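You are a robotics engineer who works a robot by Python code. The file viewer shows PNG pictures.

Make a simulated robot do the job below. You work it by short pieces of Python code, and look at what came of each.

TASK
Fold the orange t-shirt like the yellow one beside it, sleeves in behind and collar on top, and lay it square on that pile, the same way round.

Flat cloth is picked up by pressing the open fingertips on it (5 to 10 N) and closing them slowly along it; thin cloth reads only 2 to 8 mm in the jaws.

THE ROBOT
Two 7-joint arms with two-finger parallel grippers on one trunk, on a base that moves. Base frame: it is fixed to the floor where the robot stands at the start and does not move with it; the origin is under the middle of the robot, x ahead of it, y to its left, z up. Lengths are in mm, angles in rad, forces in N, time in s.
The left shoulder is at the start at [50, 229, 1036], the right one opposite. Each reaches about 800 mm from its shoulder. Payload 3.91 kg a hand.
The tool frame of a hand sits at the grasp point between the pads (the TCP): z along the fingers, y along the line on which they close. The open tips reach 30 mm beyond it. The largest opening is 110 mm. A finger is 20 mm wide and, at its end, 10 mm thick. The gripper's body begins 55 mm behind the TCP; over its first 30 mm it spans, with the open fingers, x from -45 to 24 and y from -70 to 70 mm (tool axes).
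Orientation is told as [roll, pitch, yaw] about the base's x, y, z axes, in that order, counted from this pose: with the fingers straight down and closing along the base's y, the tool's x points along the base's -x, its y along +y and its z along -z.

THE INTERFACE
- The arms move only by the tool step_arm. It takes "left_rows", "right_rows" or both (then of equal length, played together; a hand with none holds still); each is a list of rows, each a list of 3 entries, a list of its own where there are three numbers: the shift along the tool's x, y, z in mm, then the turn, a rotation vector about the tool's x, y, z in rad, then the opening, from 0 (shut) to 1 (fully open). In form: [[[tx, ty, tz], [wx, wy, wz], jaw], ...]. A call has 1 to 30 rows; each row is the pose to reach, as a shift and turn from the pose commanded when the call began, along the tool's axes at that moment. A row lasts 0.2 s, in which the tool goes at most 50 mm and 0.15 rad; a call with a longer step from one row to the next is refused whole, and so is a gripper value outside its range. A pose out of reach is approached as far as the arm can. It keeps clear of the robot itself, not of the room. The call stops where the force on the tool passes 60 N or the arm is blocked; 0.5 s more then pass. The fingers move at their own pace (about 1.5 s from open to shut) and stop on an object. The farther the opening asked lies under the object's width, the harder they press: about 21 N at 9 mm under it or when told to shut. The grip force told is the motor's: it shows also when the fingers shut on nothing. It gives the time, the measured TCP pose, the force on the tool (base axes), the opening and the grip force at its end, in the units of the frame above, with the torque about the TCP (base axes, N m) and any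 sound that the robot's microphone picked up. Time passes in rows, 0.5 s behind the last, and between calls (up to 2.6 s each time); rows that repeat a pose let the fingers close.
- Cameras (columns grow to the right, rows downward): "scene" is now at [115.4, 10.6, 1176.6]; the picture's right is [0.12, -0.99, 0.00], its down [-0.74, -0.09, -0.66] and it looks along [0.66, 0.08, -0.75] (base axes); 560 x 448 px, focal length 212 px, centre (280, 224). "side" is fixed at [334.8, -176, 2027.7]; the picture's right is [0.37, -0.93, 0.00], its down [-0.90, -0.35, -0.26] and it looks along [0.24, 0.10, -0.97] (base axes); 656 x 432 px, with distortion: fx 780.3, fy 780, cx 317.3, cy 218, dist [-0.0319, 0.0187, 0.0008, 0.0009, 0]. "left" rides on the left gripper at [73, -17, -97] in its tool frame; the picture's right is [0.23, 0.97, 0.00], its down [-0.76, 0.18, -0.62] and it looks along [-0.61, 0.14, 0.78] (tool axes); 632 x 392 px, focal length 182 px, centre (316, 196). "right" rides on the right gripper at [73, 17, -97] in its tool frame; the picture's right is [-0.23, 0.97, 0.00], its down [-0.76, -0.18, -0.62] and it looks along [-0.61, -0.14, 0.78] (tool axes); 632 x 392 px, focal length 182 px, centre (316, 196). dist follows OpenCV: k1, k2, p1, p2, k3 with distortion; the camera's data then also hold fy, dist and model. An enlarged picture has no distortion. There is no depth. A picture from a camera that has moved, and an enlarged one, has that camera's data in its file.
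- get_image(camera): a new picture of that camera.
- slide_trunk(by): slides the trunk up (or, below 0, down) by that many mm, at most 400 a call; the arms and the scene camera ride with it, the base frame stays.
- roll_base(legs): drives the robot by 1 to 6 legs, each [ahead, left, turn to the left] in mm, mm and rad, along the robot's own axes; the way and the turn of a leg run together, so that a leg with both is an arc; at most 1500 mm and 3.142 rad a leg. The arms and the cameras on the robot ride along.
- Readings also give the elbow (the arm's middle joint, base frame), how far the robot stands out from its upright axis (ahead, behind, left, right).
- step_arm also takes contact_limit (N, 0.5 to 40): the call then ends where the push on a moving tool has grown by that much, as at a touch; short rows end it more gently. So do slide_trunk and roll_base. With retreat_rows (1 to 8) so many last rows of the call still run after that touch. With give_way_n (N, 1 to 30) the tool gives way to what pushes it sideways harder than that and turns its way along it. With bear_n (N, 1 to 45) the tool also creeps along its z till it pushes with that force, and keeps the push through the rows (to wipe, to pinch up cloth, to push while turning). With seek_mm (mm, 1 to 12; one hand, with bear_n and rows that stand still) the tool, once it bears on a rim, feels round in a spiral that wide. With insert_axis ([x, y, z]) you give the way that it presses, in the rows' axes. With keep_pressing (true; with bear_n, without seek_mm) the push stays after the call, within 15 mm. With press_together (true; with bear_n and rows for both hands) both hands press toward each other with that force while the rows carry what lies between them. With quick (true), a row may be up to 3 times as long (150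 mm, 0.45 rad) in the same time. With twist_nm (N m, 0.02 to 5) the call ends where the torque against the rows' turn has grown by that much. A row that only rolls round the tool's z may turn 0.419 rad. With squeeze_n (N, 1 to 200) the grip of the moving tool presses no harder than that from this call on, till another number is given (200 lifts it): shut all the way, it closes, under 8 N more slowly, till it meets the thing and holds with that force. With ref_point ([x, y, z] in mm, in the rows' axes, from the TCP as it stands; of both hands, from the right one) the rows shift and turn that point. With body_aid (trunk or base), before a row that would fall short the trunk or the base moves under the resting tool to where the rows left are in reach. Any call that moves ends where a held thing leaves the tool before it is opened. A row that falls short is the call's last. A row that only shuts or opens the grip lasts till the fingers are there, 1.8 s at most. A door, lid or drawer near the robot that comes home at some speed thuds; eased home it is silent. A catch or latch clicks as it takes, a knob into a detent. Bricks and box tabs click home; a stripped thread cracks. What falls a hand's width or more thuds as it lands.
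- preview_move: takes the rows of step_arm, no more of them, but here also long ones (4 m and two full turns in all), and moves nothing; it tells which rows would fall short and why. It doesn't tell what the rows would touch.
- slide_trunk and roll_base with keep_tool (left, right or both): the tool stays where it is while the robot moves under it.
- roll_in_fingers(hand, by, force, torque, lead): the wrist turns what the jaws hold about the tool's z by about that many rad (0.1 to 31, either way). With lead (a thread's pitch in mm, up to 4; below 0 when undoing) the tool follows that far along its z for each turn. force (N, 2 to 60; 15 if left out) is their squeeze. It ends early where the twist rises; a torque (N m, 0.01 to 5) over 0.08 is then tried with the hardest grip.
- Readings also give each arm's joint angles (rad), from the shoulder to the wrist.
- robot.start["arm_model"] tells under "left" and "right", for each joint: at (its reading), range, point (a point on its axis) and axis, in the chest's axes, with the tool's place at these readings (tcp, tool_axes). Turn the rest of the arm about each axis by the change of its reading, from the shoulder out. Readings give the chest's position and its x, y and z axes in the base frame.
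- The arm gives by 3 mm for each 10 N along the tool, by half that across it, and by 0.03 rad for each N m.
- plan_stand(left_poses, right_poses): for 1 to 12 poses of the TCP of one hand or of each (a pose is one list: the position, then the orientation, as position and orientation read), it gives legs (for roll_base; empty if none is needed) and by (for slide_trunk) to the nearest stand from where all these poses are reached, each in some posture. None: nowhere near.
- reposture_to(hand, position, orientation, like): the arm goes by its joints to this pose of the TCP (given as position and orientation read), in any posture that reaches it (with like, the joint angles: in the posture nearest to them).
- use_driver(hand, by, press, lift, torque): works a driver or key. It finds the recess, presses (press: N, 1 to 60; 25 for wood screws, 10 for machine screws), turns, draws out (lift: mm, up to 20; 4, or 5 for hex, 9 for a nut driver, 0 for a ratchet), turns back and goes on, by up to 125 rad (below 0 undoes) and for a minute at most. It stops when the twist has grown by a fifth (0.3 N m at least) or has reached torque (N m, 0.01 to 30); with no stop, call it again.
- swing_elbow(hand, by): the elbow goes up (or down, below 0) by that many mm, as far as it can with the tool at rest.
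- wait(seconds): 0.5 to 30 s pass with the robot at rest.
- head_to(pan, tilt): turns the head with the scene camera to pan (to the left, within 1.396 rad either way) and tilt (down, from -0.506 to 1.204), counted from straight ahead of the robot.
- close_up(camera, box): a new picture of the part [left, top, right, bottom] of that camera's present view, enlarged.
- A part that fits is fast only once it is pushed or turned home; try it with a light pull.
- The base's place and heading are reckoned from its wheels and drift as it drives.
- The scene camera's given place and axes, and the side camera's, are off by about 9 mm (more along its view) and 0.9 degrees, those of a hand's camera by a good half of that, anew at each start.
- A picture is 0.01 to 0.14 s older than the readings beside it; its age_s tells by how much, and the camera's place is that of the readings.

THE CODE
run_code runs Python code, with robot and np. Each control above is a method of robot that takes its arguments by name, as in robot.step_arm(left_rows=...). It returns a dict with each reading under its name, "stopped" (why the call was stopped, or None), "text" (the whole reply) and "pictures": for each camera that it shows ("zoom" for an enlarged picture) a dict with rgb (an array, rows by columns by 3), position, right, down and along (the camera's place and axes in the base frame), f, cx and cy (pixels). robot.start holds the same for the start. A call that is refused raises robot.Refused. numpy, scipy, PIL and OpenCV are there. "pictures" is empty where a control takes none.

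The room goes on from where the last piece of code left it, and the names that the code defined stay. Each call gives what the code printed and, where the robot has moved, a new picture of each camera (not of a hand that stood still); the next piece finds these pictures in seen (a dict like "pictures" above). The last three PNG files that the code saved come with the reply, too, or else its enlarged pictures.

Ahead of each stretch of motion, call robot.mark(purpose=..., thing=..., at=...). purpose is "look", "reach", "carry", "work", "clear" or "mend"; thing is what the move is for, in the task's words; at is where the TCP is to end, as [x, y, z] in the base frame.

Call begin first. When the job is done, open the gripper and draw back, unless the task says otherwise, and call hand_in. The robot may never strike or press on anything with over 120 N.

Request:
begin()

```text
The code runs in /workdir/runs/start0.
clock: 0.0
left_position: [476.9, 95.7, 1122.8]
left_orientation: [-0.004, 0.009, 0.0]
left_force: [0.0, 0.0, 0.0]
left_wrist_torque: [0.0, 0.0, 0.0]
left_grip_width: 109.9
left_finger_force: 0.1
left_joint angles: [2.435, 0.255, -2.096, 1.192, -0.717, 1.7, -2.381]
left_elbow: [255.1, 291.1, 1260.9]
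right_position: [349.4, -221.7, 1065.4]
right_orientation: [0.002, 0.0, 0.002]
right_force: [0.0, 0.0, 0.0]
right_wrist_torque: [0.0, 0.0, 0.0]
right_grip_width: 109.9
right_finger_force: 0.1
right_joint angles: [2.546, 0.897, -1.991, 1.967, -0.901, 1.703, -2.157]
right_elbow: [173.0, -460.1, 1203.0]
trunk travel left (down, up): [-256.0, 247.0]
robot x, y, heading: [-2.6, -1.7, 0.002]
stands out: [530.0, 300.0, 370.0, 530.0]
chest position: [0.0, 0.0, 1035.9]
chest axes: [[1.0, 0.0, 0.0], [0.0, 1.0, 0.0], [0.0, 0.0, 1.0]]
head pan, tilt: [0.122, 0.848]
at 0 s; pictures: scene, right, left, side
```

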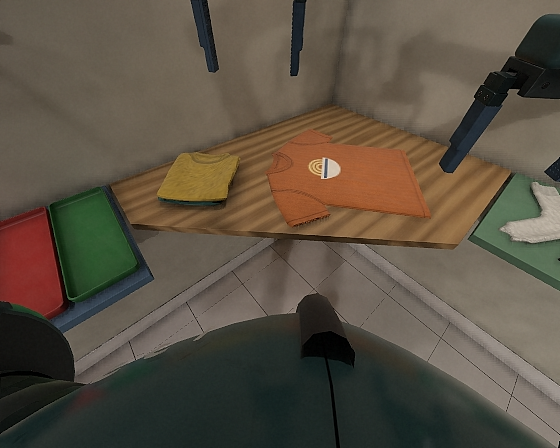

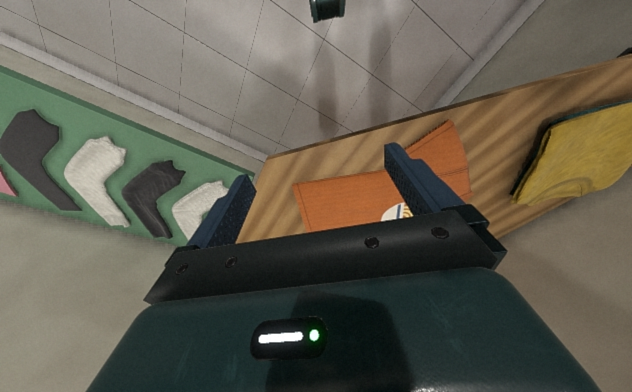

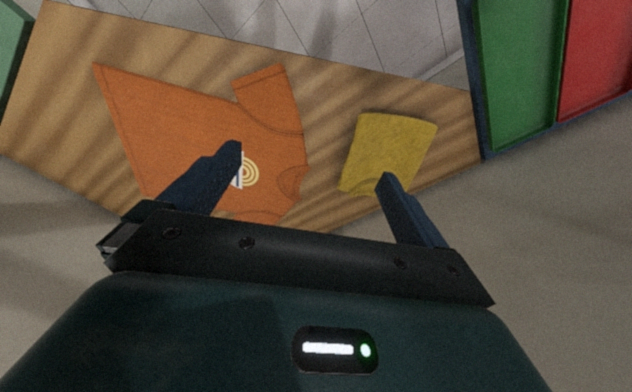

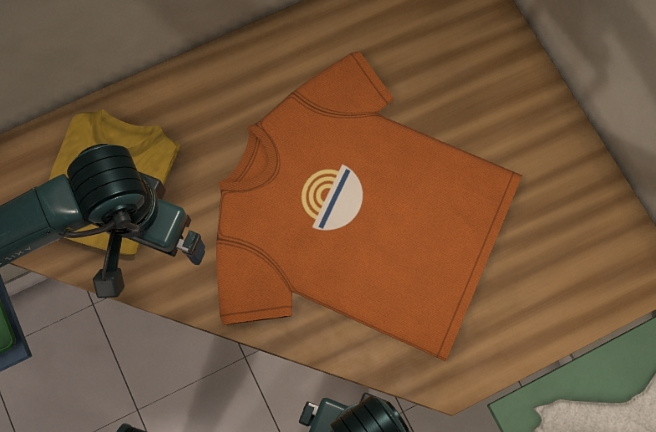

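```python
import json
for k,v in robot.start.items():
    if k not in ('pictures',): print(k, str(v)[:1500])
for k,p in robot.start['pictures'].items():
    print(k,{a:(b if a!='rgb' else b.shape) for a,b in p.items()})
robot.close_up(camera='scene',box=[140,130,260,226])
robot.close_up(camera='scene',box=[250,110,450,270])
robot.close_up(camera='side',box=[20,90,220,280])
```

```text
stopped None
text clock: 0.0
left_position: [476.9, 95.7, 1122.8]
left_orientation: [-0.004, 0.009, 0.0]
left_force: [0.0, 0.0, 0.0]
left_wrist_torque: [0.0, 0.0, 0.0]
left_grip_width: 109.9
left_finger_force: 0.1
left_joint angles: [2.435, 0.255, -2.096, 1.192, -0.717, 1.7, -2.381]
left_elbow: [255.1, 291.1, 1260.9]
right_position: [349.4, -221.7, 1065.4]
right_orientation: [0.002, 0.0, 0.002]
right_force: [0.0, 0.0, 0.0]
right_wrist_torque: [0.0, 0.0, 0.0]
right_grip_width: 109.9
right_finger_force: 0.1
right_joint angles: [2.546, 0.897, -1.991, 1.967, -0.901, 1.703, -2.157]
right_elbow: [173.0, -460.1, 1203.0]
trunk travel left (down, up): [-256.0, 247.0]
robot x, y, heading: [-2.6, -1.7, 0.002]
stands out: [530.0, 300.0, 370.0, 530.0]
chest position: [0.0, 0.0, 1035.9]
chest axes: [[1.0, 0.0, 0.0], [0.0, 1.0, 0.0], [0.0, 0.0, 1.0]]
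head pan, tilt: [0.122, 0.848]
clock 0.0
left_position [476.9, 95.7, 1122.8]
left_orientation [-0.004, 0.009, 0.0]
left_force [0.0, 0.0, 0.0]
left_wrist_torque [0.0, 0.0, 0.0]
left_grip_width 109.9
left_finger_force 0.1
left_joint angles [2.435, 0.255, -2.096, 1.192, -0.717, 1.7, -2.381]
left_elbow [255.1, 291.1, 1260.9]
right_position [349.4, -221.7, 1065.4]
right_orientation [0.002, 0.0, 0.002]
right_force [0.0, 0.0, 0.0]
right_wrist_torque [0.0, 0.0, 0.0]
right_grip_width 109.9
right_finger_force 0.1
right_joint angles [2.546, 0.897, -1.991, 1.967, -0.901, 1.703, -2.157]
right_elbow [173.0, -460.1, 1203.0]
trunk travel left (down, up) [-256.0, 247.0]
robot x, y, heading [-2.6, -1.7, 0.002]
stands out [530.0, 300.0, 370.0, 530.0]
chest position [0.0, 0.0, 1035.9]
chest axes [[1.0, 0.0, 0.0], [0.0, 1.0, 0.0], [0.0, 0.0, 1.0]]
head pan, tilt [0.122, 0.848]
arm_model {'left': {'at': [2.43456, 0.25534, -2.09597, 1.19154, -0.71698, 1.70013, -2.37976], 'range': [[-1.15192, 2.96706], [-0.40143, 2.56563], [-2.56563, 2.56563], [0.03491, 2.51327], [-2.86234, 2.86234], [-2.00713, 2.00713], [-3.00197, 3.00197]], 'point': [[50.0, 164.6, 0.0], [50.0, 229.0, 0.0], [108.5, 252.5, 68.4], [255.3, 290.6, 224.8], [332.1, 235.8, 251.6], [478.7, 96.2, 276.9], [478.2, 96.1, 221.9]], 'axis': [[0.0, -1.0, 0.0], [-0.7603, 0.0, 0.6496], [-0.6286, -0.2526, -0.7356], [0.5755, 0.4852, -0.6583], [-0.7187, 0.6842, -0.1241], [0.6902, 0.7235, -0.0085], [0.0094, 0.0027, 1.0]], 'slides': [False, False, False, False, False, False, False], 'tcp': [476.9, 95.7, 86.9], 'tool_axes': [[-1.0, 0.0001, 0.0094], [0.0, 1.0, -0.0027], [-0.0094, -0.0027, -1.0]]}, 'right': {'at': [2.54556, 0.8978, -1.99194, 1.96716, -0.90024, 1.70379, -2.15653], 'range': [[-1.15192, 2.96706], [-0.40143, 2.56563], [-2.56563, 2.56563],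 [0.03491, 2.51327], [-2.86234, 2.86234], [-2.00713, 2.00713], [-3.00197, 3.00197]], 'point': [[50.0, -164.6, 0.0], [50.0, -229.0, 0.0], [82.5, -301.7, 48.0], [173.2, -460.0, 167.1], [237.9, -390.7, 192.3], [349.4, -222.1, 219.6], [349.4, -222.0, 164.6]], 'axis': [[0.0, -1.0, 0.0], [0.8276, 0.0, -0.5613], [0.3499, -0.782, 0.5159], [-0.5758, 0.2549, 0.7769], [0.5465, 0.8267, 0.1339], [-0.8342, 0.5514, 0.0007], [0.0001, 0.0014, -1.0]], 'slides': [False, False, False, False, False, False, False], 'tcp': [349.4, -221.8, 29.6], 'tool_axes': [[-1.0, -0.0017, -0.0001], [-0.0017, 
scene {'position': array([ 115.4,   10.6, 1176.6]), 'right': array([ 0.1227, -0.9924,  0.    ]), 'down': array([-0.7443, -0.092 , -0.6615]), 'along': array([ 0.6565,  0.0811, -0.75  ]), 'f': 211.6, 'cx': 280.0, 'cy': 224.0, 'age_s': 0.027, 'rgb': (448, 560, 3)}
right {'position': array([ 276.1, -205.7, 1162.9]), 'right': array([0.2251, 0.9743, 0.0019]), 'down': array([ 0.7613, -0.1771,  0.6237]), 'along': array([ 0.6081, -0.139 , -0.7816]), 'f': 182.0, 'cx': 316.0, 'cy': 196.0, 'age_s': 0.021, 'rgb': (392, 632, 3)}
left {'position': array([ 404.9,   79.2, 1222.2]), 'right': array([-2.275e-01,  9.738e-01, -3.000e-04]), 'down': array([0.7668, 0.1793, 0.6162]), 'along': array([ 0.6001,  0.1399, -0.7875]), 'f': 182.0, 'cx': 316.0, 'cy': 196.0, 'age_s': 0.034, 'rgb': (392, 632, 3)}
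side {'position': array([ 334.8, -176. , 2027.7]), 'right': array([ 0.3674, -0.9301,  0.    ]), 'down': array([-0.8982, -0.3548, -0.2595]), 'along': array([ 0.2413,  0.0953, -0.9658]), 'f': 780.3, 'cx': 317.3, 'cy': 218.0, 'fy': 780.0, 'dist': array([-0.0319,  0.0187,  0.0008,  0.0009,  0.    ]), 'model': 'radial', 'age_s': 0.046, 'rgb': (432, 656, 3)}
at 0 s; pictures: 002_zoom.png, 003_zoom.png, 004_zoom.png
```

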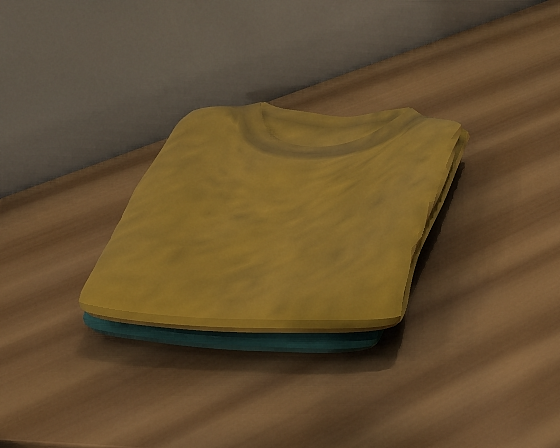

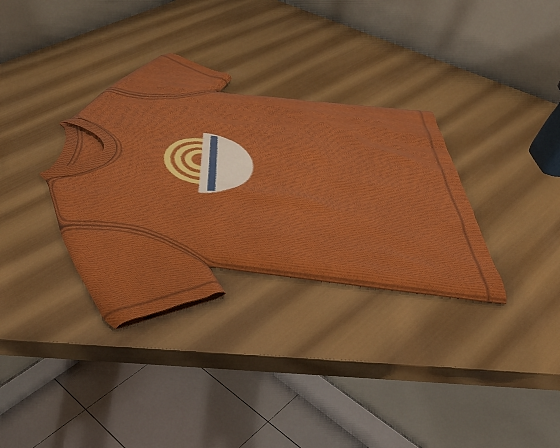

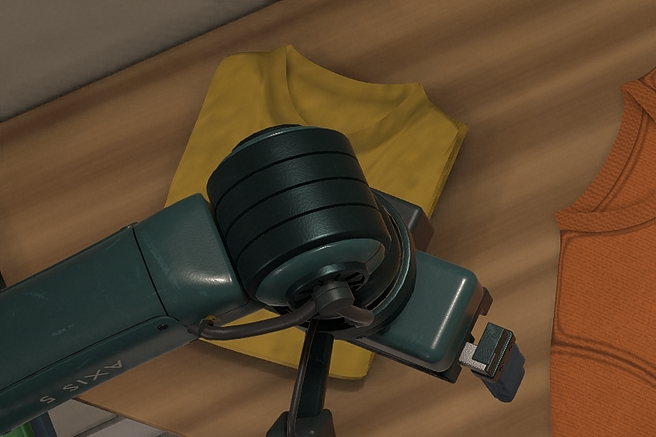

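```python
import cv2
from PIL import Image
S=robot.start['pictures']
def ray(p,u,v):
    if 'dist' in p and p.get('dist') is not None:
        K=np.array([[p['f'],0,p['cx']],[0,p.get('fy',p['f']),p['cy']],[0,0,1]])
        x,y=cv2.undistortPoints(np.array([[[u,v]]],float),K,np.array(p['dist'],float))[0,0]
    else:
        x=(u-p['cx'])/p['f']; y=(v-p['cy'])/p['f']
    d=np.array(p['along'])+x*np.array(p['right'])+y*np.array(p['down'])
    return np.array(p['position'],float), d/np.linalg.norm(d)
def onz(p,u,v,z):
    o,d=ray(p,u,v); return o+d*(z-o[2])/d[2]
def tri(*obs):
    A=np.zeros((3,3));b=np.zeros(3);R=[]
    for p,u,v in obs:
        o,d=ray(p,u,v);M=np.eye(3)-np.outer(d,d);A+=M;b+=M@o;R.append((o,M))
    x=np.linalg.solve(A,b)
    return x.round(1),[round(float(np.linalg.norm(M@(x-o))),1) for o,M in R]
def proj(p,P):
    P=np.atleast_2d(np.array(P,float))-np.array(p['position'])
    z=P@np.array(p['along']);x=P@np.array(p['right'])/z;y=P@np.array(p['down'])/z
    if p.get('dist') is not None:
        k1,k2,p1,p2,k3=p['dist'];r2=x*x+y*y;s=1+k1*r2+k2*r2*r2+k3*r2**3
        x,y=x*s+2*p1*x*y+p2*(r2+2*x*x),y*s+p1*(r2+2*y*y)+2*p2*x*y
    return np.stack([p['cx']+p['f']*x,p['cy']+p.get('fy',p['f'])*y],1)
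def ortho(p,z,x0=350,x1=1050,y0=-550,y1=500,s=1.0,grid=50):
    xs=np.arange(x1,x0,-1/s);ys=np.arange(y1,y0,-1/s)
    X,Y=np.meshgrid(xs,ys,indexing='ij')
    uv=proj(p,np.stack([X.ravel(),Y.ravel(),np.full(X.size,z)],1)).astype(np.float32)
    im=cv2.remap(p['rgb'],uv[:,0].reshape(X.shape),uv[:,1].reshape(X.shape),cv2.INTER_CUBIC)
    im=im.copy()
    if grid:
        ov=im.copy()
        for x in range(int(np.ceil(x0/grid)*grid),int(x1),grid):
            r=int(round((x1-x)*s));cv2.line(ov,(0,r),(im.shape[1],r),(255,255,255),1)
        for y in range(int(np.ceil(y0/grid)*grid),int(y1),grid):
            c=int(round((y1-y)*s));cv2.line(ov,(c,0),(c,im.shape[0]),(255,255,255),1)
        im=cv2.addWeighted(im,0.8,ov,0.2,0)
        for x in range(int(np.ceil(x0/grid)*grid),int(x1),grid):
            r=int(round((x1-x)*s));cv2.putText(im,str(x),(2,r-2),0,0.4,(255,255,0),1)
        for y in range(int(np.ceil(y0/grid)*grid),int(y1),grid):
            c=int(round((y1-y)*s));cv2.putText(im,str(y),(c+2,12),0,0.4,(255,255,0),1)
    return im
def save(im,n): Image.fromarray(im).save(n)
sc,sd,lf,rt=S['scene'],S['side'],S['left'],S['right']
print('hem near',tri((sc,430.7,217.7),(sd,447,360),(lf,92,63),(rt,292,184)))
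print('hem far',tri((sc,405.5,150),(sd,522,175)))
print('near sleeve shoulder-side',tri((sc,290,227),(sd,223,324),(lf,281,63),(rt,451,120)))
print('near sleeve arm-side',tri((sc,330,215),(sd,292,316),(lf,231,82)))
print('far sleeve',tri((sc,310,129),(sd,358,52)))
print('table corner',tri((sc,453,247),(sd,453,414),(lf,45,0),(rt,268,156)))
save(ortho(sd,760),'o1.png');save(ortho(sc,760),'o2.png')
print(robot.start['arm_model'])
```

```text
hem near (array([ 509.5, -320.1,  800.4]), [8.7, 9.1, 5.7, 1.7])
hem far (array([ 837.8, -340.4,  796.9]), [3.6, 3.6])
near sleeve shoulder-side (array([430.5,  20.9, 807.8]), [5.7, 5.3, 2.7, 2.6])
near sleeve arm-side (array([481.9, -71.7, 806.1]), [5.8, 6.9, 3.1])
far sleeve (array([943.1,  -7.9, 803.9]), [3.6, 3.6])
table corner (array([ 435.3, -356. ,  787.7]), [13.4, 9.2, 10.8, 5.0])
{'left': {'at': [2.43456, 0.25534, -2.09597, 1.19154, -0.71698, 1.70013, -2.37976], 'range': [[-1.15192, 2.96706], [-0.40143, 2.56563], [-2.56563, 2.56563], [0.03491, 2.51327], [-2.86234, 2.86234], [-2.00713, 2.00713], [-3.00197, 3.00197]], 'point': [[50.0, 164.6, 0.0], [50.0, 229.0, 0.0], [108.5, 252.5, 68.4], [255.3, 290.6, 224.8], [332.1, 235.8, 251.6], [478.7, 96.2, 276.9], [478.2, 96.1, 221.9]], 'axis': [[0.0, -1.0, 0.0], [-0.7603, 0.0, 0.6496], [-0.6286, -0.2526, -0.7356], [0.5755, 0.4852, -0.6583], [-0.7187, 0.6842, -0.1241], [0.6902, 0.7235, -0.0085], [0.0094, 0.0027, 1.0]], 'slides': [False, False, False, False, False, False, False], 'tcp': [476.9, 95.7, 86.9], 'tool_axes': [[-1.0, 0.0001, 0.0094], [0.0, 1.0, -0.0027], [-0.0094, -0.0027, -1.0]]}, 'right': {'at': [2.54556, 0.8978, -1.99194, 1.96716, -0.90024, 1.70379, -2.15653], 'range': [[-1.15192, 2.96706], [-0.40143, 2.56563], [-2.56563, 2.56563], [0.03491, 2.51327], [-2.86234, 2.86234], [-2.00713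, 2.00713], [-3.00197, 3.00197]], 'point': [[50.0, -164.6, 0.0], [50.0, -229.0, 0.0], [82.5, -301.7, 48.0], [173.2, -460.0, 167.1], [237.9, -390.7, 192.3], [349.4, -222.1, 219.6], [349.4, -222.0, 164.6]], 'axis': [[0.0, -1.0, 0.0], [0.8276, 0.0, -0.5613], [0.3499, -0.782, 0.5159], [-0.5758, 0.2549, 0.7769], [0.5465, 0.8267, 0.1339], [-0.8342, 0.5514, 0.0007], [0.0001, 0.0014, -1.0]], 'slides': [False, False, False, False, False, False, False], 'tcp': [349.4, -221.8, 29.6], 'tool_axes': [[-1.0, -0.0017, -0.0001], [-0.0017, 1.0, 0.0014], [0.0001, 0.0014, -1.0]]}}
at 0 s; pictures: o1.png, o2.png
```

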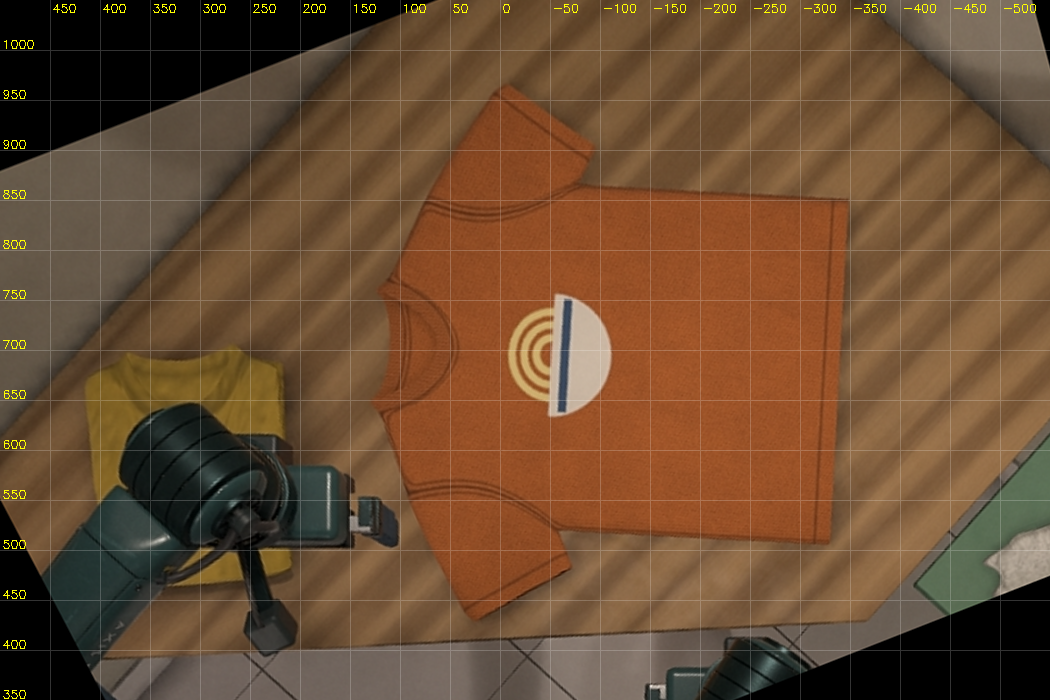

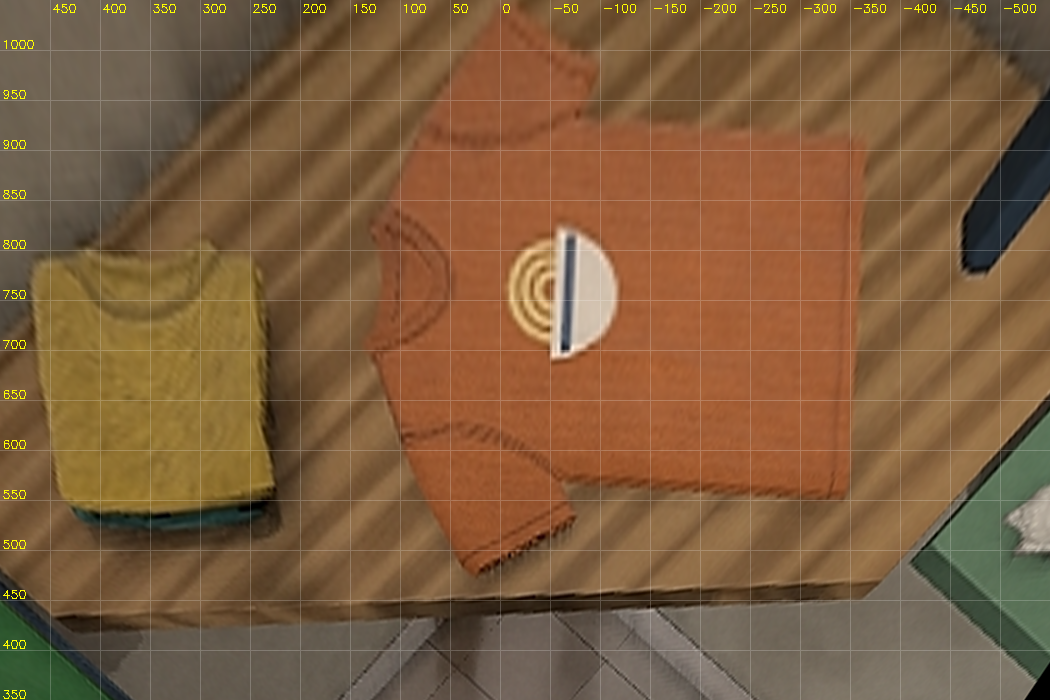

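```python
save(ortho(sd,800,300,1200,-650,600,0.9),'o1.png');save(ortho(sc,800,300,1200,-650,600,0.9),'o2.png');save(ortho(lf,800,300,1200,-650,600,0.9),'o3.png')
```

```text
at 0 s; pictures: o1.png, o2.png, o3.png
```

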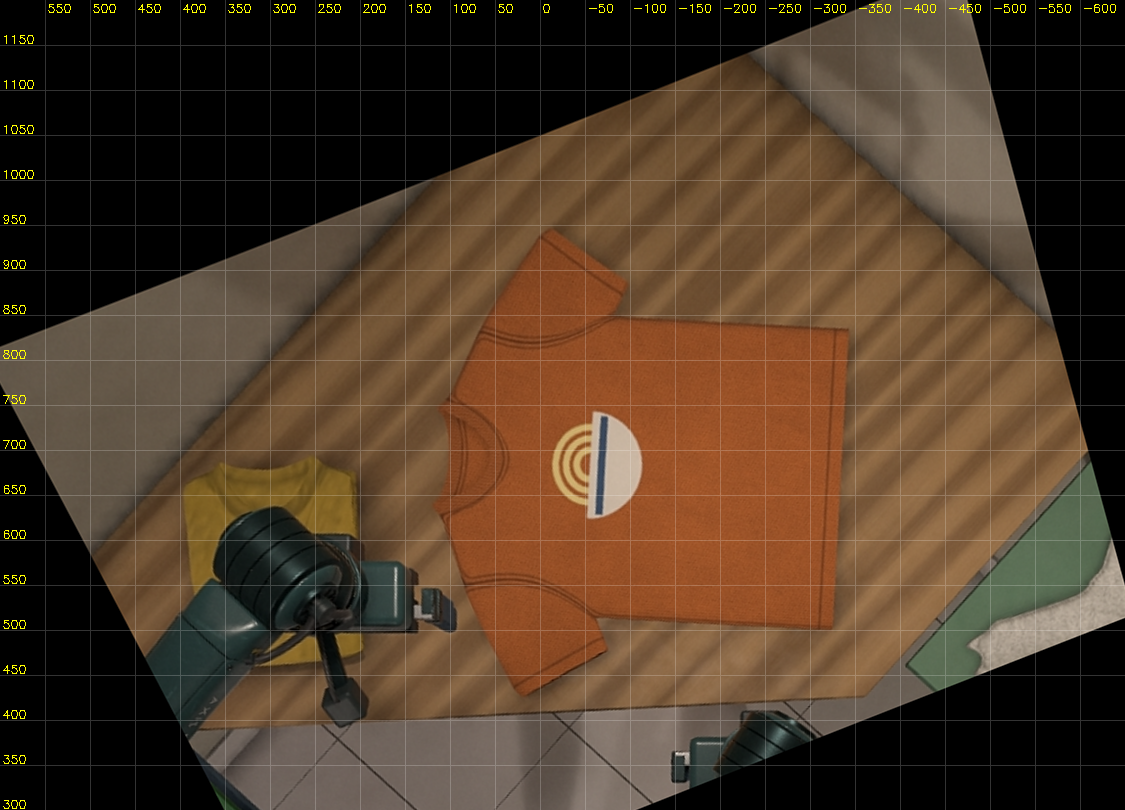

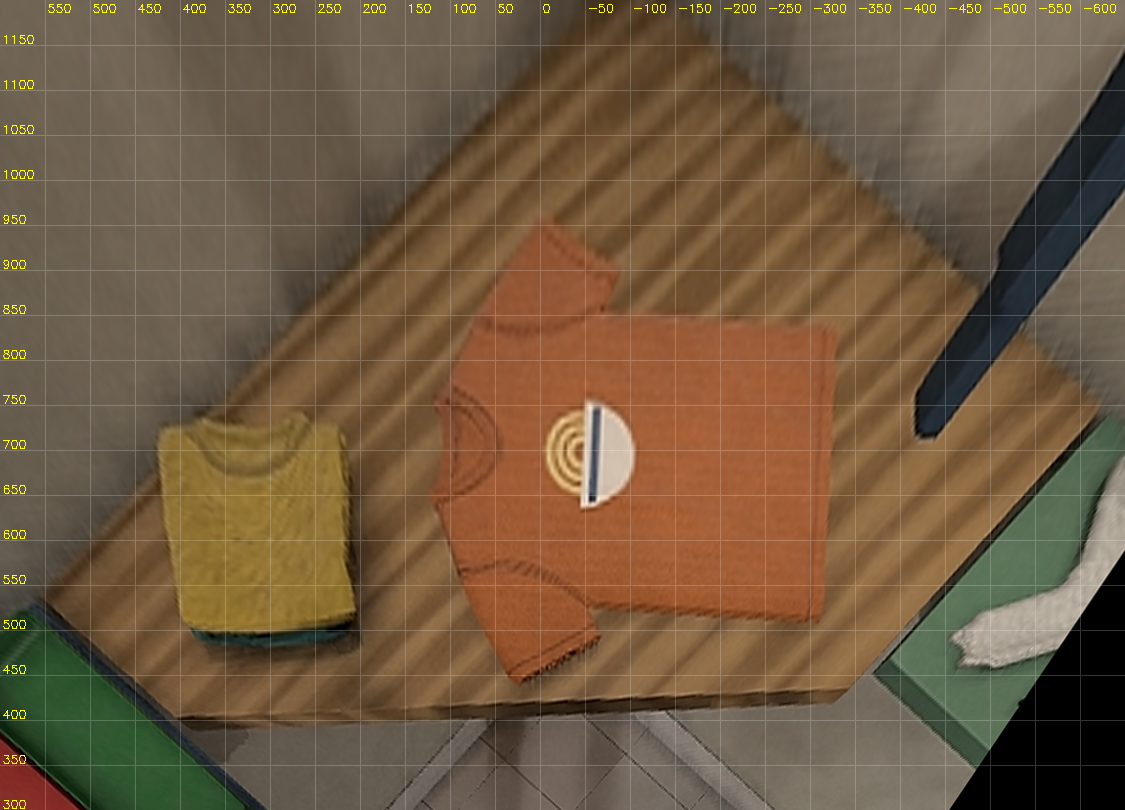

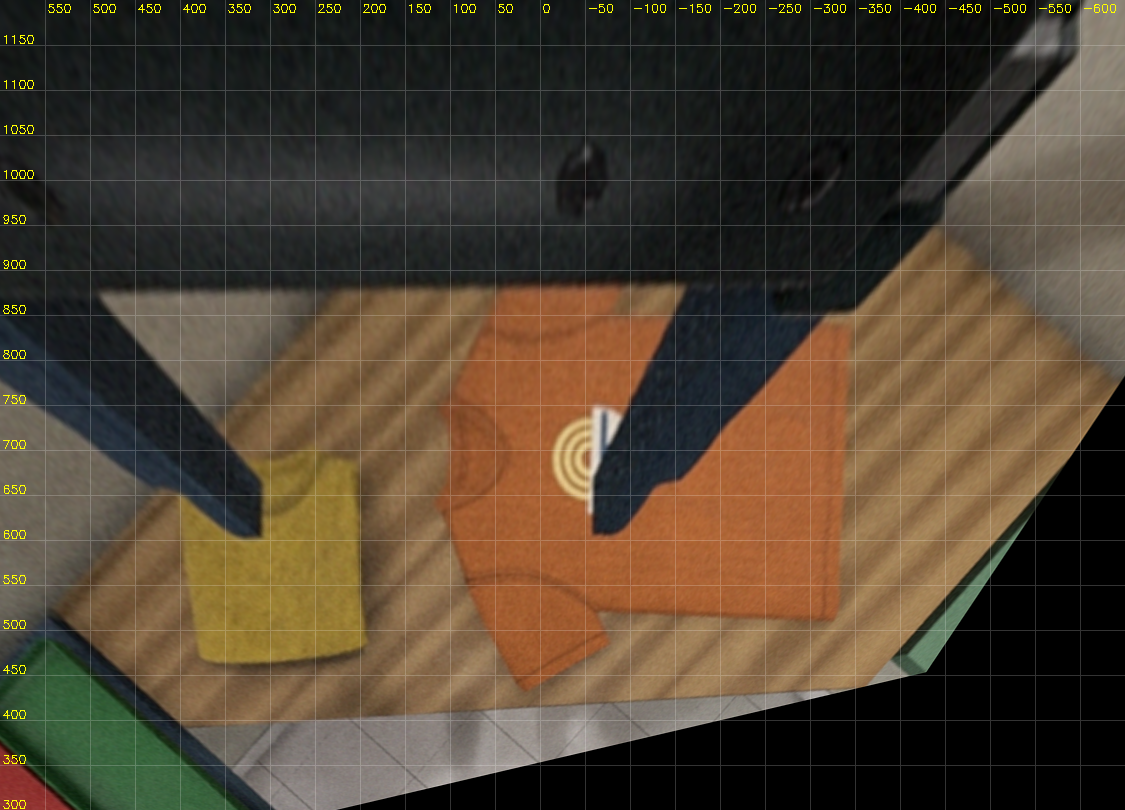

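```python
z1=robot.close_up(camera='right',box=[490,80,632,220])
z2=robot.close_up(camera='left',box=[320,95,460,205])
z3=robot.close_up(camera='scene',box=[255,140,355,235])
```

```text
at 0 s; pictures: 005_zoom.png, 006_zoom.png, 007_zoom.png
```

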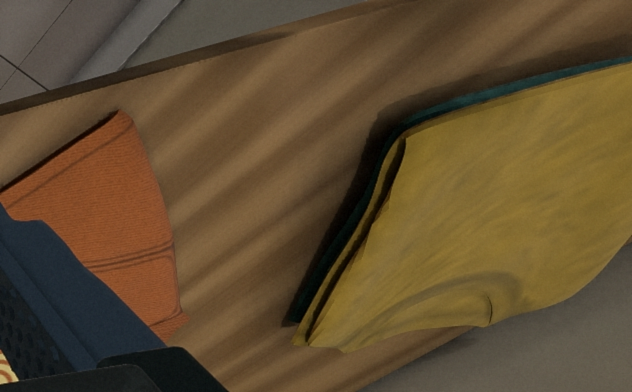

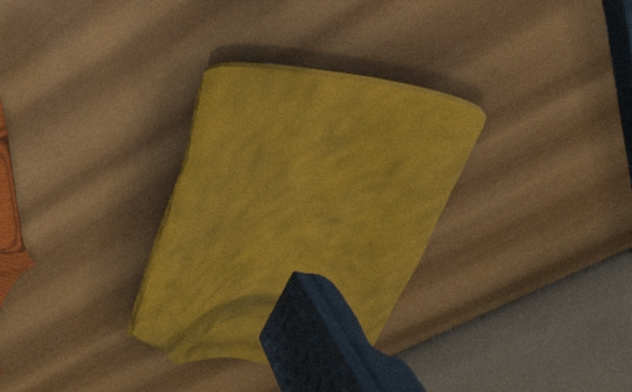

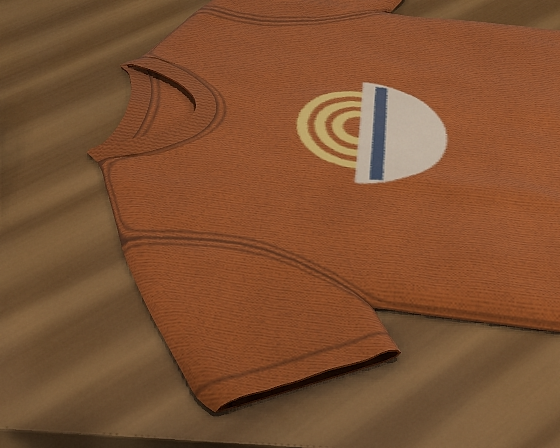

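```python
import os
zr=z1['pictures']['zoom'];zl=z2['pictures']['zoom']
zs=robot.close_up(camera='scene',box=[140,130,260,226])['pictures']['zoom']
zd=robot.close_up(camera='side',box=[20,90,220,280])['pictures']['zoom']
print('near-right',tri((zs,402,318),(zl,205,70),(zr,406,136),(zd,367,376)))
print('near-left',tri((zs,80,302),(zl,486,113)))
print('far-right',tri((zs,461,124),(zl,133,333),(zr,308,343),(zd,464,126)))
print('far-left',tri((zs,190,110),(zd,222,57)))
print('collar R',tri((zs,413,108),(zl,180,363),(zr,343,352),(zd,422,83)))
print('collar L',tri((zs,266,101),(zr,491,325),(zd,290,44)))
a=robot.close_up(camera='side',box=[200,30,420,200])['pictures']['zoom']
b=robot.close_up(camera='side',box=[190,170,410,340])['pictures']['zoom']
c=robot.close_up(camera='scene',box=[150,180,240,220])['pictures']['zoom']
print(os.cpu_count())
```

```text
near-right (array([477.9, 184.2, 834.6]), [2.9, 1.3, 2.9, 2.5])
near-left (array([462.4, 347.4, 844.4]), [0.9, 0.9])
far-right (array([664.6, 200.4, 832.9]), [3.6, 1.0, 2.4, 3.2])
far-left (array([647.9, 374.9, 843.4]), [1.1, 1.1])
collar R (array([686.3, 241.9, 829.1]), [2.6, 4.0, 2.7, 1.6])
collar L (array([676.1, 338.6, 834.1]), [2.2, 2.8, 1.1])
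2
at 0 s; pictures: 010_zoom.png, 011_zoom.png, 012_zoom.png
```

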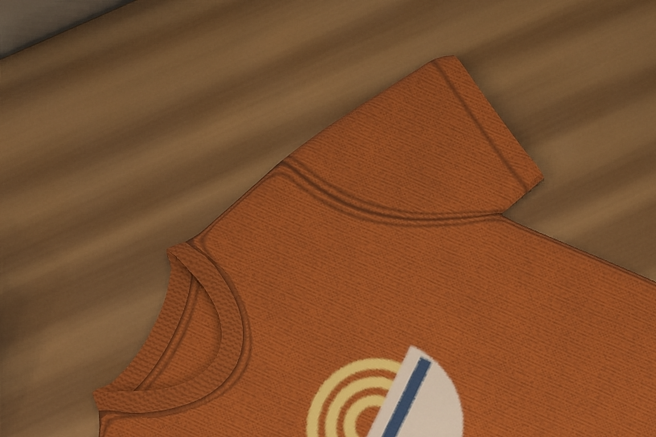

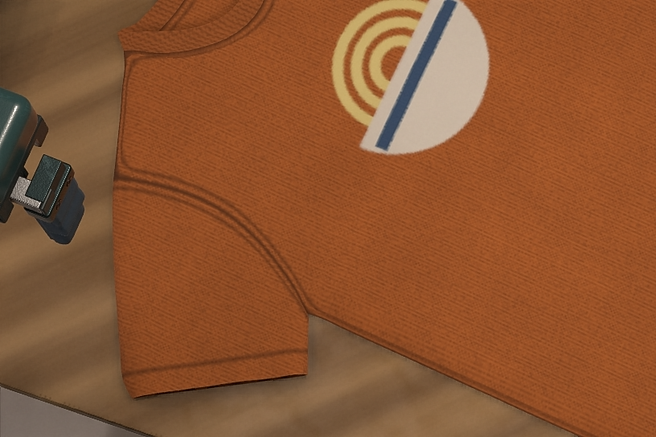

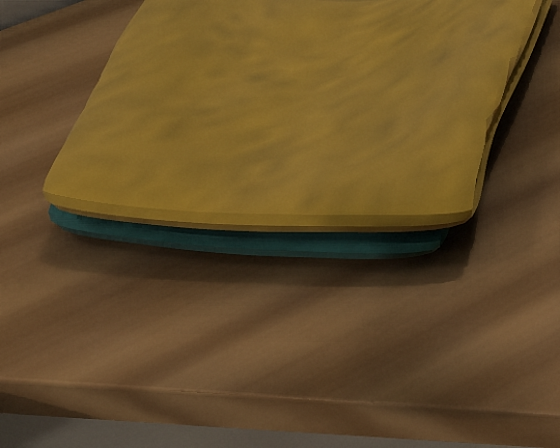

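```python
from scipy.spatial.transform import Rotation as Ro, Slerp
from scipy.optimize import least_squares
AM=robot.start['arm_model']
R0=np.diag([-1.,1.,-1.])
def Rof(rpy): return Ro.from_euler('xyz',rpy).as_matrix()@R0
def rpy_of(R): return Ro.from_matrix(R@R0).as_euler('xyz')
def Rz(a): return Ro.from_rotvec([0,0,a]).as_matrix()
def Rax(ax,a): return Ro.from_rotvec(np.array(ax,float)/np.linalg.norm(ax)*a).as_matrix()
def fk(h,q,full=False):
    m=AM[h];R=np.eye(3);t=np.zeros(3);pts=[]
    for i in range(7):
        ax=np.array(m['axis'][i]);p=np.array(m['point'][i])
        pts.append(R@p+t)
        Ri=Rax(ax,q[i]-m['at'][i]);t=R@(p-Ri@p)+t;R=R@Ri
    P=R@np.array(m['tcp'])+t;T=R@np.array(m['tool_axes']).T
    return (P,T,pts) if full else (P,T)
def ik(h,P,T,q0,chest=(0,0,1035.9),yaw=0,w=0.02):
    Pc=Rz(-yaw)@(np.array(P)-np.array(chest));Tc=Rz(-yaw)@T
    rg=np.array(AM[h]['range']);q0=np.clip(q0,rg[:,0]+.021,rg[:,1]-.021)
    def f(q):
        p,t=fk(h,q);return np.r_[(p-Pc)/10,Ro.from_matrix(t@Tc.T).as_rotvec()*20,w*(q-q0)]
    r=least_squares(f,q0,bounds=(rg[:,0]+.02,rg[:,1]-.02))
    return r.x,np.linalg.norm(r.fun[:3])*10,np.linalg.norm(r.fun[3:6])/20
for h in ('left','right'):
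    P,T=fk(h,AM[h]['at']);print(P,T.round(3),np.abs(T-Rof(robot.start[h+'_orientation'])).max())
d=np.radians
for nm,l,r in [('near',[598,70,835,0,0,d(87)],[578,-308,835,0,0,d(-93)]),
               ('far here',[785,60,835,0,0,d(87)],[765,-315,835,0,0,d(-93)]),
               ('far drawn',[660,60,835,0,0,d(87)],[650,-315,835,0,0,d(-93)])]:
    try: print(nm,robot.plan_stand(left_poses=[l],right_poses=[r])['text'])
    except Exception as e: print(nm,e)
```

```text
[476.9  95.7  86.9] [[-1.     0.    -0.009]
 [ 0.     1.    -0.003]
 [ 0.009 -0.003 -1.   ]] 0.001299989333341866
[ 349.4 -221.8   29.6] [[-1.    -0.002  0.   ]
 [-0.002  1.     0.001]
 [-0.     0.001 -1.   ]] 0.0005999986666669333
near legs: [[75.0, -75.0, 0.0]]
by: 0.0
far here legs: [[300.0, -225.0, 0.0]]
by: 0.0
far drawn legs: [[150.0, 0.0, 0.0]]
by: 0.0
at 0 s; pictures: scene, side
```

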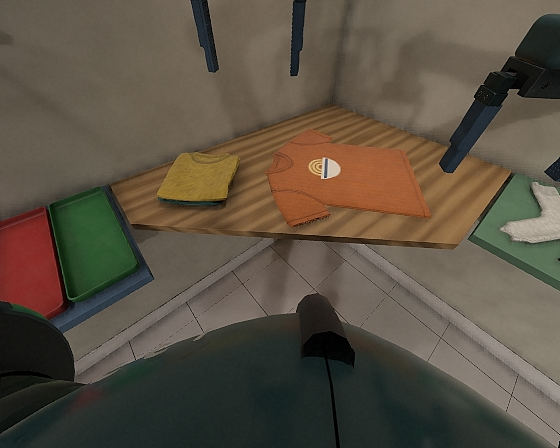

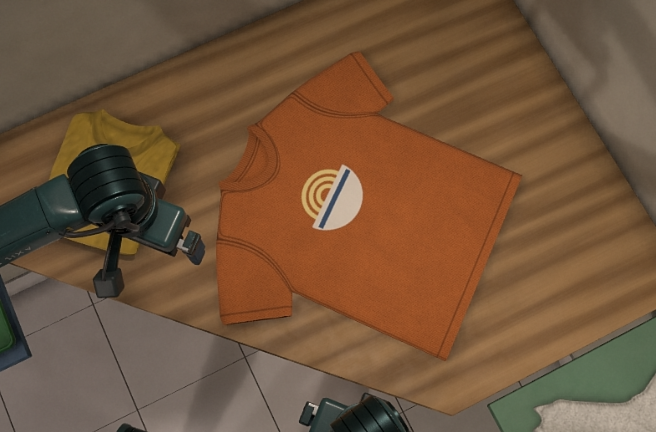

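```python
print('stub',tri((sc,315,296),(rt,327,19)))
print('blue corner',tri((sc,154,277),(sd,31,356)))
print('green corner',tri((sc,469,237),(sd,488,404),(rt,259,176)))
print('floor corner',onz(sc,295,228,0), onz(sc,150,340,0),onz(sc,480,340,0))
for h,P,yw in [('left',(598,70,835),87),('right',(578,-308,835),-93),('left',(660,60,835),87),('right',(650,-315,835),-93),('left',(500,60,1010),87),('right',(490,-315,1010),-93),('left',(470,60,835),87),('right',(460,-315,835),-93),('left',(690,70,1010),87),('right',(680,-308,1010),-93)]:
    for ch in [(100,-90,1036),(130,-90,1036),(130,-90,1100)]:
        q,e,er=ik(h,P,Rof([0,0,d(yw)]),np.array(AM[h]['at']),ch)
        print(h,P,ch,q.round(2),round(e,1),round(er,3),(fk(h,q,1)[2][3]+ch).round())
z=robot.close_up(camera='right',box=[250,0,410,100])
z=robot.close_up(camera='scene',box=[200,260,440,448])
```

```text
stub (array([ 267.1, -108.2,  766.9]), [75.4, 75.4])
blue corner (array([271.9, 271.9, 812.6]), [3.3, 3.3])
green corner (array([ 473.9, -401.1,  780.8]), [5.7, 13.1, 7.6])
floor corner [1120.13775873   24.5048617     0.        ] [298.4393272  687.77574444   0.        ] [ 500.79629603 -948.89137756    0.        ]
left (598, 70, 835) (100, -90, 1036) [ 2.18  0.32 -2.55  1.6  -0.86  0.94 -0.88] 0.0 0.0 [ 404.  227. 1193.]
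left (598, 70, 835) (130, -90, 1036) [ 2.23  0.36 -2.55  1.74 -0.92  0.9  -0.79] 0.0 0.0 [ 423.  238. 1202.]
left (598, 70, 835) (130, -90, 1100) [ 2.07  0.35 -2.55  1.71 -1.06  0.81 -0.71] 0.0 0.0 [ 447.  236. 1226.]
right (578, -308, 835) (100, -90, 1036) [ 2.12  0.63 -2.38  1.72 -1.16  1.09 -0.71] 0.0 0.0 [ 379. -490. 1158.]
right (578, -308, 835) (130, -90, 1036) [ 2.15  0.69 -2.37  1.85 -1.22  1.09 -0.62] 0.0 0.0 [ 395. -506. 1159.]
right (578, -308, 835) (130, -90, 1100) [ 1.96  0.69 -2.35  1.82 -1.37  1.01 -0.56] 0.0 0.0 [ 414. -506. 1182.]
left (660, 60, 835) (100, -90, 1036) [ 2.06  0.21 -2.55  1.26 -0.73  1.04 -1.06] 0.0 0.0 [ 428.  191. 1164.]
left (660, 60, 835) (130, -90, 1036) [ 2.12  0.25 -2.55  1.43 -0.78  0.98 -0.97] 0.0 0.0 [ 447.  205. 1180.]
left (660, 60, 835) (130, -90, 1100) [ 1.98  0.24 -2.55  1.4  -0.87  0.89 -0.93] 0.0 0.0 [ 465.  202. 1205.]
right (650, -315, 835) (100, -90, 1036) [ 2.    0.5  -2.35  1.36 -1.04  1.15 -0.93] 0.0 0.0 [ 410. -456. 1138.]
right (650, -315, 835) (130, -90, 1036) [ 2.05  0.56 -2.37  1.52 -1.09  1.12 -0.84] 0.0 0.0 [ 426. -472. 1148.]
right (650, -315, 835) (130, -90, 1100) [ 1.92  0.54 -2.38  1.49 -1.16  1.01 -0.82] 0.0 0.0 [ 441. -468. 1178.]
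left (500, 60, 1010) (100, -90, 1036) [ 2.74  0.36 -2.55  1.87 -0.56  1.17 -0.91] 0.0 0.0 [ 279.  238. 1300.]
left (500, 60, 1010) (130, -90, 1036) [ 2.82  0.39 -2.55  1.98 -0.55  1.15 -0.87] 0.0 0.0 [ 289.  245. 1307.]
left (500, 60, 1010) (130, -90, 1100) [ 2.68  0.4  -2.55  2.08 -0.7   0.99 -0.75] 0.0 0.0 [ 324.  251. 1352.]
right (490, -315, 1010) (100, -90, 1036) [ 2.64  0.76 -2.37  1.94 -0.89  1.41 -0.7 ] 0.0 0.0 [ 275. -522. 1235.]
right (490, -315, 1010) (130, -90, 1036) [ 2.71  0.81 -2.38  2.05 -0.88  1.42 -0.65] 0.0 0.0 [ 286. -534. 1234.]
right (490, -315, 1010) (130, -90, 1100) [ 2.57  0.86 -2.39  2.15 -1.05  1.3  -0.56] 0.0 0.0 [ 309. -544. 1271.]
left (470, 60, 835) (100, -90, 1036) [ 2.36  0.41 -2.55  2.13 -1.09  0.79 -0.47] 0.0 0.0 [ 364.  253. 1230.]
left (470, 60, 835) (130, -90, 1036) [ 2.4   0.43 -2.55  2.24 -1.15  0.76 -0.37] 0.0 0.0 [ 386.  257. 1236.]
left (470, 60, 835) (130, -90, 1100) [ 2.01  0.59 -2.35  2.21 -1.56  0.95 -0.15] 0.0 0.0 [ 426.  300. 1200.]
right (460, -315, 835) (100, -90, 1036) [ 2.18  0.92 -2.32  2.21 -1.41  1.17 -0.4 ] 0.0 0.0 [ 322. -556. 1140.]
right (460, -315, 835) (130, -90, 1036) [ 2.18  0.98 -2.31  2.32 -1.46  1.2  -0.32] 0.0 0.0 [ 338. -569. 1131.]
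right (460, -315, 835) (130, -90, 1100) [ 1.91  0.99 -2.25  2.28 -1.69  1.15 -0.26] 0.0 0.0 [ 358. -569. 1149.]
left (690, 70, 1010) (100, -90, 1036) [ 2.19  0.16 -2.44  0.88 -0.64  1.51 -1.22] 0.0 0.0 [ 409.  177. 1203.]
left (690, 70, 1010) (130, -90, 1036) [ 2.31  0.21 -2.49  1.11 -0.6   1.41 -1.17] 0.0 0.0 [ 417.  191. 1230.]
left (690, 70, 1010) (130, -90, 1100) [ 2.25  0.21 -2.55  1.21 -0.61  1.25 -1.14] 0.0 0.0 [ 428.  194. 1279.]
right (680, -308, 1010) (100, -90, 1036) [ 2.17  0.37 -2.24  1.   -0.89  1.56 -1.09] 0.0 0.0 [ 400. -418. 1191.]
right (680, -308, 1010) (130, -90, 1036) [ 2.25  0.45 -2.27  1.2  -0.88  1.51 -1.01] 0.0 0.0 [ 410. -440. 1206.]
right (680, -308, 1010) (130, -90, 1100) [ 2.18  0.48 -2.3   1.3  -0.93  1.36 -0.97] 0.0 0.0 [ 419. -449. 1250.]
at 0 s; pictures: 017_zoom.png, 018_zoom.png
```

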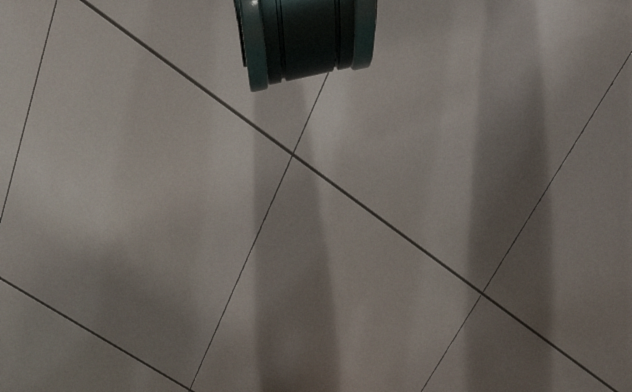

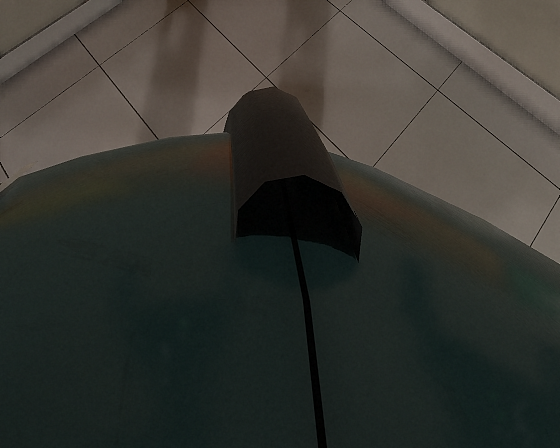

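```python
def path_ik(h,poses,ch,q0,n=6,pr=True):
    q=np.array(q0,float)
    for i in range(len(poses)):
        if i==0: seq=[poses[0]]
        else:
            sl=Slerp([0,1],Ro.from_matrix([poses[i-1][1],poses[i][1]]))
            seq=[(np.array(poses[i-1][0])*(1-t)+np.array(poses[i][0])*t,sl(t).as_matrix()) for t in np.linspace(0,1,n+1)[1:]]
        me=0
        for P,T in seq:
            q,e,er=ik(h,P,T,q,ch);me=max(me,e,er*100)
        if pr: print(h,np.round(poses[i][0]),q.round(2),'err',round(me,1),'elbow',(fk(h,q,1)[2][3]+ch).round())
    return q
def Ry(a): return Rax([0,1,0],a)
Y=lambda a:Rof([0,0,d(a)])
for ch in [np.array((100,-30,1036)),np.array((110,40,1100))]:
    print(ch)
    path_ik('left',[((660,60,835),Y(87)),((507,-110,835),Y(177)),((507,-110,1080),Y(177)),((570,150,1090),Ry(d(-25))@Y(130)),((640,355,1075),Ry(d(-60))@Y(94)),((475,345,865),Ry(d(-60))@Y(94))],ch,[2.1,.25,-2.5,1.4,-.8,1,-1])
    path_ik('right',[((650,-315,835),Y(-93)),((658,-110,835),Y(-183)),((658,-110,1080),Y(-183)),((680,40,1090),Ry(d(-25))@Y(130)),((650,205,1075),Ry(d(-60))@Y(94)),((485,195,865),Ry(d(-60))@Y(94))],ch,[2.05,.56,-2.37,1.5,-1.1,1.1,-.84])
pts=dict(colF=(a,168,249),neckF=(a,191,241),shF=(a,286,159),slF=(a,458,56),slF2=(a,543,181),pitF=(a,503,215),colN=(b,118,36),neckN=(b,125,52),shN=(b,114,180),slN=(b,134,398),slN2=(b,307,375),pitN=(b,311,313),hemN=(sd,447,360),hemF=(sd,522,175))
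K={k:onz(*v,802) for k,v in pts.items()}
for k,v in K.items(): print(k,v.round(1))
```

```text
[ 100  -30 1036]
left [660  60 835] [ 2.01  0.1  -2.46  1.18 -0.75  1.08 -0.96] err 0.0 elbow [ 437.  217. 1153.]
left [ 507 -110  835] [ 2.33 -0.38 -2.49  1.51 -0.34  0.81  0.89] err 0.0 elbow [ 367.   72. 1219.]
left [ 507 -110 1080] [ 2.63 -0.23 -2.31  1.19 -0.24  1.44  0.81] err 0.0 elbow [ 309.  115. 1290.]
left [ 570  150 1090] [ 2.83  0.48 -2.5   1.8  -0.88  1.07 -0.08] err 0.0 elbow [ 252.  331. 1298.]
left [ 640  355 1075] [ 2.78  1.22 -2.55  1.91 -1.85  0.78 -0.72] err 0.0 elbow [ 207.  487. 1139.]
left [475 345 865] [ 2.44  2.28 -2.49  2.49 -2.47  0.91 -1.02] err 1.9 elbow [ 38. 442. 879.]
right [ 650 -315  835] [ 2.    0.62 -2.37  1.34 -1.07  1.17 -1.04] err 0.0 elbow [ 393. -427. 1132.]
right [ 658 -110  835] [ 2.01  0.07 -2.48  1.18 -0.72  1.07  0.72] err 0.0 elbow [ 437. -267. 1155.]
right [ 658 -110 1080] [ 2.28  0.01 -2.34  0.79 -0.59  1.66  0.58] err 0.0 elbow [ 395. -249. 1227.]
right [ 680   40 1090] [ 2.36 -0.34 -2.47  0.71 -0.54  1.28  1.59] err 0.0 elbow [ 365. -145. 1229.]
right [ 650  205 1075] [ 1.94 -0.38 -1.57  1.01 -2.24  1.36  2.93] err 21.1 elbow [ 411. -125. 1138.]
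right [485 195 865] [ 1.23 -0.38 -1.51  1.52 -2.84  1.83  2.98] err 21.0 elbow [ 415. -125.  944.]
[ 110   40 1100]
left [660  60 835] [ 1.85 -0.08 -2.46  1.06 -0.76  1.02 -0.86] err 0.0 elbow [ 460.  231. 1171.]
left [ 507 -110  835] [ 1.89 -0.38 -2.22  1.24 -0.96  1.01  1.29] err 0.0 elbow [ 432.  139. 1176.]
left [ 507 -110 1080] [ 2.26 -0.27 -1.9   1.1  -0.75  1.48  1.17] err 0.0 elbow [ 391.  167. 1281.]
left [ 570  150 1090] [ 2.41  0.54 -2.03  1.91 -1.31  1.24  0.37] err 0.0 elbow [ 350.  414. 1299.]
left [ 640  355 1075] [ 2.48  1.19 -2.37  2.12 -2.22  0.85 -0.3 ] err 0.0 elbow [ 249.  552. 1192.]
left [475 345 865] [-0.54  0.51  0.23  2.49 -2.84  0.91 -1.17] err 11.3 elbow [ 39. 425. 860.]
right [ 650 -315  835] [ 1.89  0.73 -2.42  1.29 -1.12  1.07 -1.18] err 0.0 elbow [ 392. -386. 1162.]
right [ 658 -110  835] [ 1.94  0.22 -2.55  1.3  -0.83  0.92  0.69] err 0.0 elbow [ 450. -244. 1196.]
right [ 658 -110 1080] [ 2.32  0.24 -2.41  1.16 -0.67  1.43  0.58] err 0.0 elbow [ 393. -251. 1295.]
right [ 680   40 1090] [ 2.47 -0.15 -2.54  1.23 -0.59  0.95  1.66] err 0.0 elbow [ 363. -133. 1329.]
right [ 650  205 1075] [ 1.72 -0.25 -1.5   1.26 -2.49  1.57  2.98] err 4.9 elbow [ 452.  -93. 1144.]
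right [485 195 865] [ 1.13 -0.25 -1.58  1.65 -2.84  1.89  2.98] err 27.6 elbow [427. -93. 974.]
colF [745.9 112.4 802. ]
neckF [756.6 100.6 802. ]
shF [833.5  64.4 802. ]
slF [945.7 -15.2 802. ]
slF2 [881.4 -99.6 802. ]
pitF [849.  -83.4 802. ]
colN [635.1 118.  802. ]
neckN [626.9 109.6 802. ]
shN [547.1  82.6 802. ]
slN [425.9  16.7 802. ]
slN2 [477.8 -76.4 802. ]
pitN [514.3 -64.3 802. ]
hemN [ 502.7 -326.1  802. ]
hemF [ 834.  -342.8  802. ]
at 0 s; pictures: none, as the robot has not moved
```

```python
ST={}
def upd(r):
    for k,v in r.items():
        if k not in('pictures','text'): ST[k]=v
    return r
upd(robot.start)
def pose(h): return np.array(ST[h+'_position'],float),Rof(ST[h+'_orientation'])
def jaw(h): return ST[h+'_grip_width']/110
def rows_for(h,seq,ref=None):
    P0,T0=ref or pose(h);out=[]
    for P,T,j in seq:
        out.append([(T0.T@(np.array(P)-P0)).round(2).tolist(),Ro.from_matrix(T0.T@T).as_rotvec().round(4).tolist(),float(np.clip(j,0,1))])
    return out
def show(r):
    print('stopped',r.get('stopped'))
    print('\n'.join(l for l in r['text'].split('\n') if not l.startswith(('chest axes','head pan','stands out'))))
def smooth(t): return t*t*(3-2*t)
def lerpR(A,B,t): return A@Ro.from_rotvec(Ro.from_matrix(A.T@B).as_rotvec()*t).as_matrix()
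def line(A,B,n,ease=True):
    out=[]
    for i in range(1,n+1):
        t=i/n; t=(0.5*smooth(t)+0.5*t) if ease else t
        out.append((np.array(A[0],float)*(1-t)+np.array(B[0],float)*t,lerpR(A[1],B[1],t),A[2]*(1-t)+B[2]*t))
    return out
def steps(h,seq):
    P,T=pose(h);m=[0,0]
    for p,t,j in seq:
        m=[max(m[0],np.linalg.norm(p-P)),max(m[1],Ro.from_matrix(T.T@t).magnitude())];P,T=p,t
    return np.round(m,3)
def go(L=None,R=None,preview=False,**kw):
    a={}
    if L: a['left_rows']=rows_for('left',L)
    if R: a['right_rows']=rows_for('right',R)
    if preview:
        print([steps(h,s) for h,s in (('left',L),('right',R)) if s]);print(robot.preview_move(**a)['text']);return
    r=upd(robot.step_arm(**a,**kw));show(r);return r
robot.mark(purpose='reach',thing='orange t-shirt, near side fold line',at=[594,77,835])
r=upd(robot.roll_base(legs=[[100,-30,0]]));show(r)
Lh=(np.array([594,77,885.]),Y(87.2),0.47);Rh=(np.array([575,-310,885.]),Y(-92.8),0.47)
L=line((*pose('left'),1),Lh,15);R=line((*pose('right'),1),Rh,15)
go(L,R,preview=True)
```

```text
stopped None
clock: 1.4
left_position: [578.5, 66.4, 1122.6]
left_orientation: [-0.002, 0.01, 0.0]
left_force: [0.2, 0.1, 0.1]
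left_wrist_torque: [-0.02, 0.03, 0.0]
left_grip_width: 109.9
left_finger_force: 0.0
left_joint angles: [2.435, 0.255, -2.096, 1.192, -0.717, 1.7, -2.379]
left_elbow: [356.9, 261.0, 1260.9]
right_position: [451.1, -251.5, 1065.3]
right_orientation: [0.002, 0.0, 0.002]
right_force: [-0.2, -0.1, -0.2]
right_wrist_torque: [0.01, -0.03, -0.01]
right_grip_width: 109.9
right_finger_force: 0.0
right_joint angles: [2.545, 0.897, -1.991, 1.967, -0.901, 1.703, -2.157]
right_elbow: [275.0, -488.7, 1203.1]
trunk travel left (down, up): [-256.0, 247.0]
robot x, y, heading: [101.6, -33.0, 0.007]
chest position: [101.6, -29.6, 1035.8]
[array([19.844,  0.127]), array([18.854,  0.135])]
every row is in reach
at 1 s; pictures: scene, right, left, side
```

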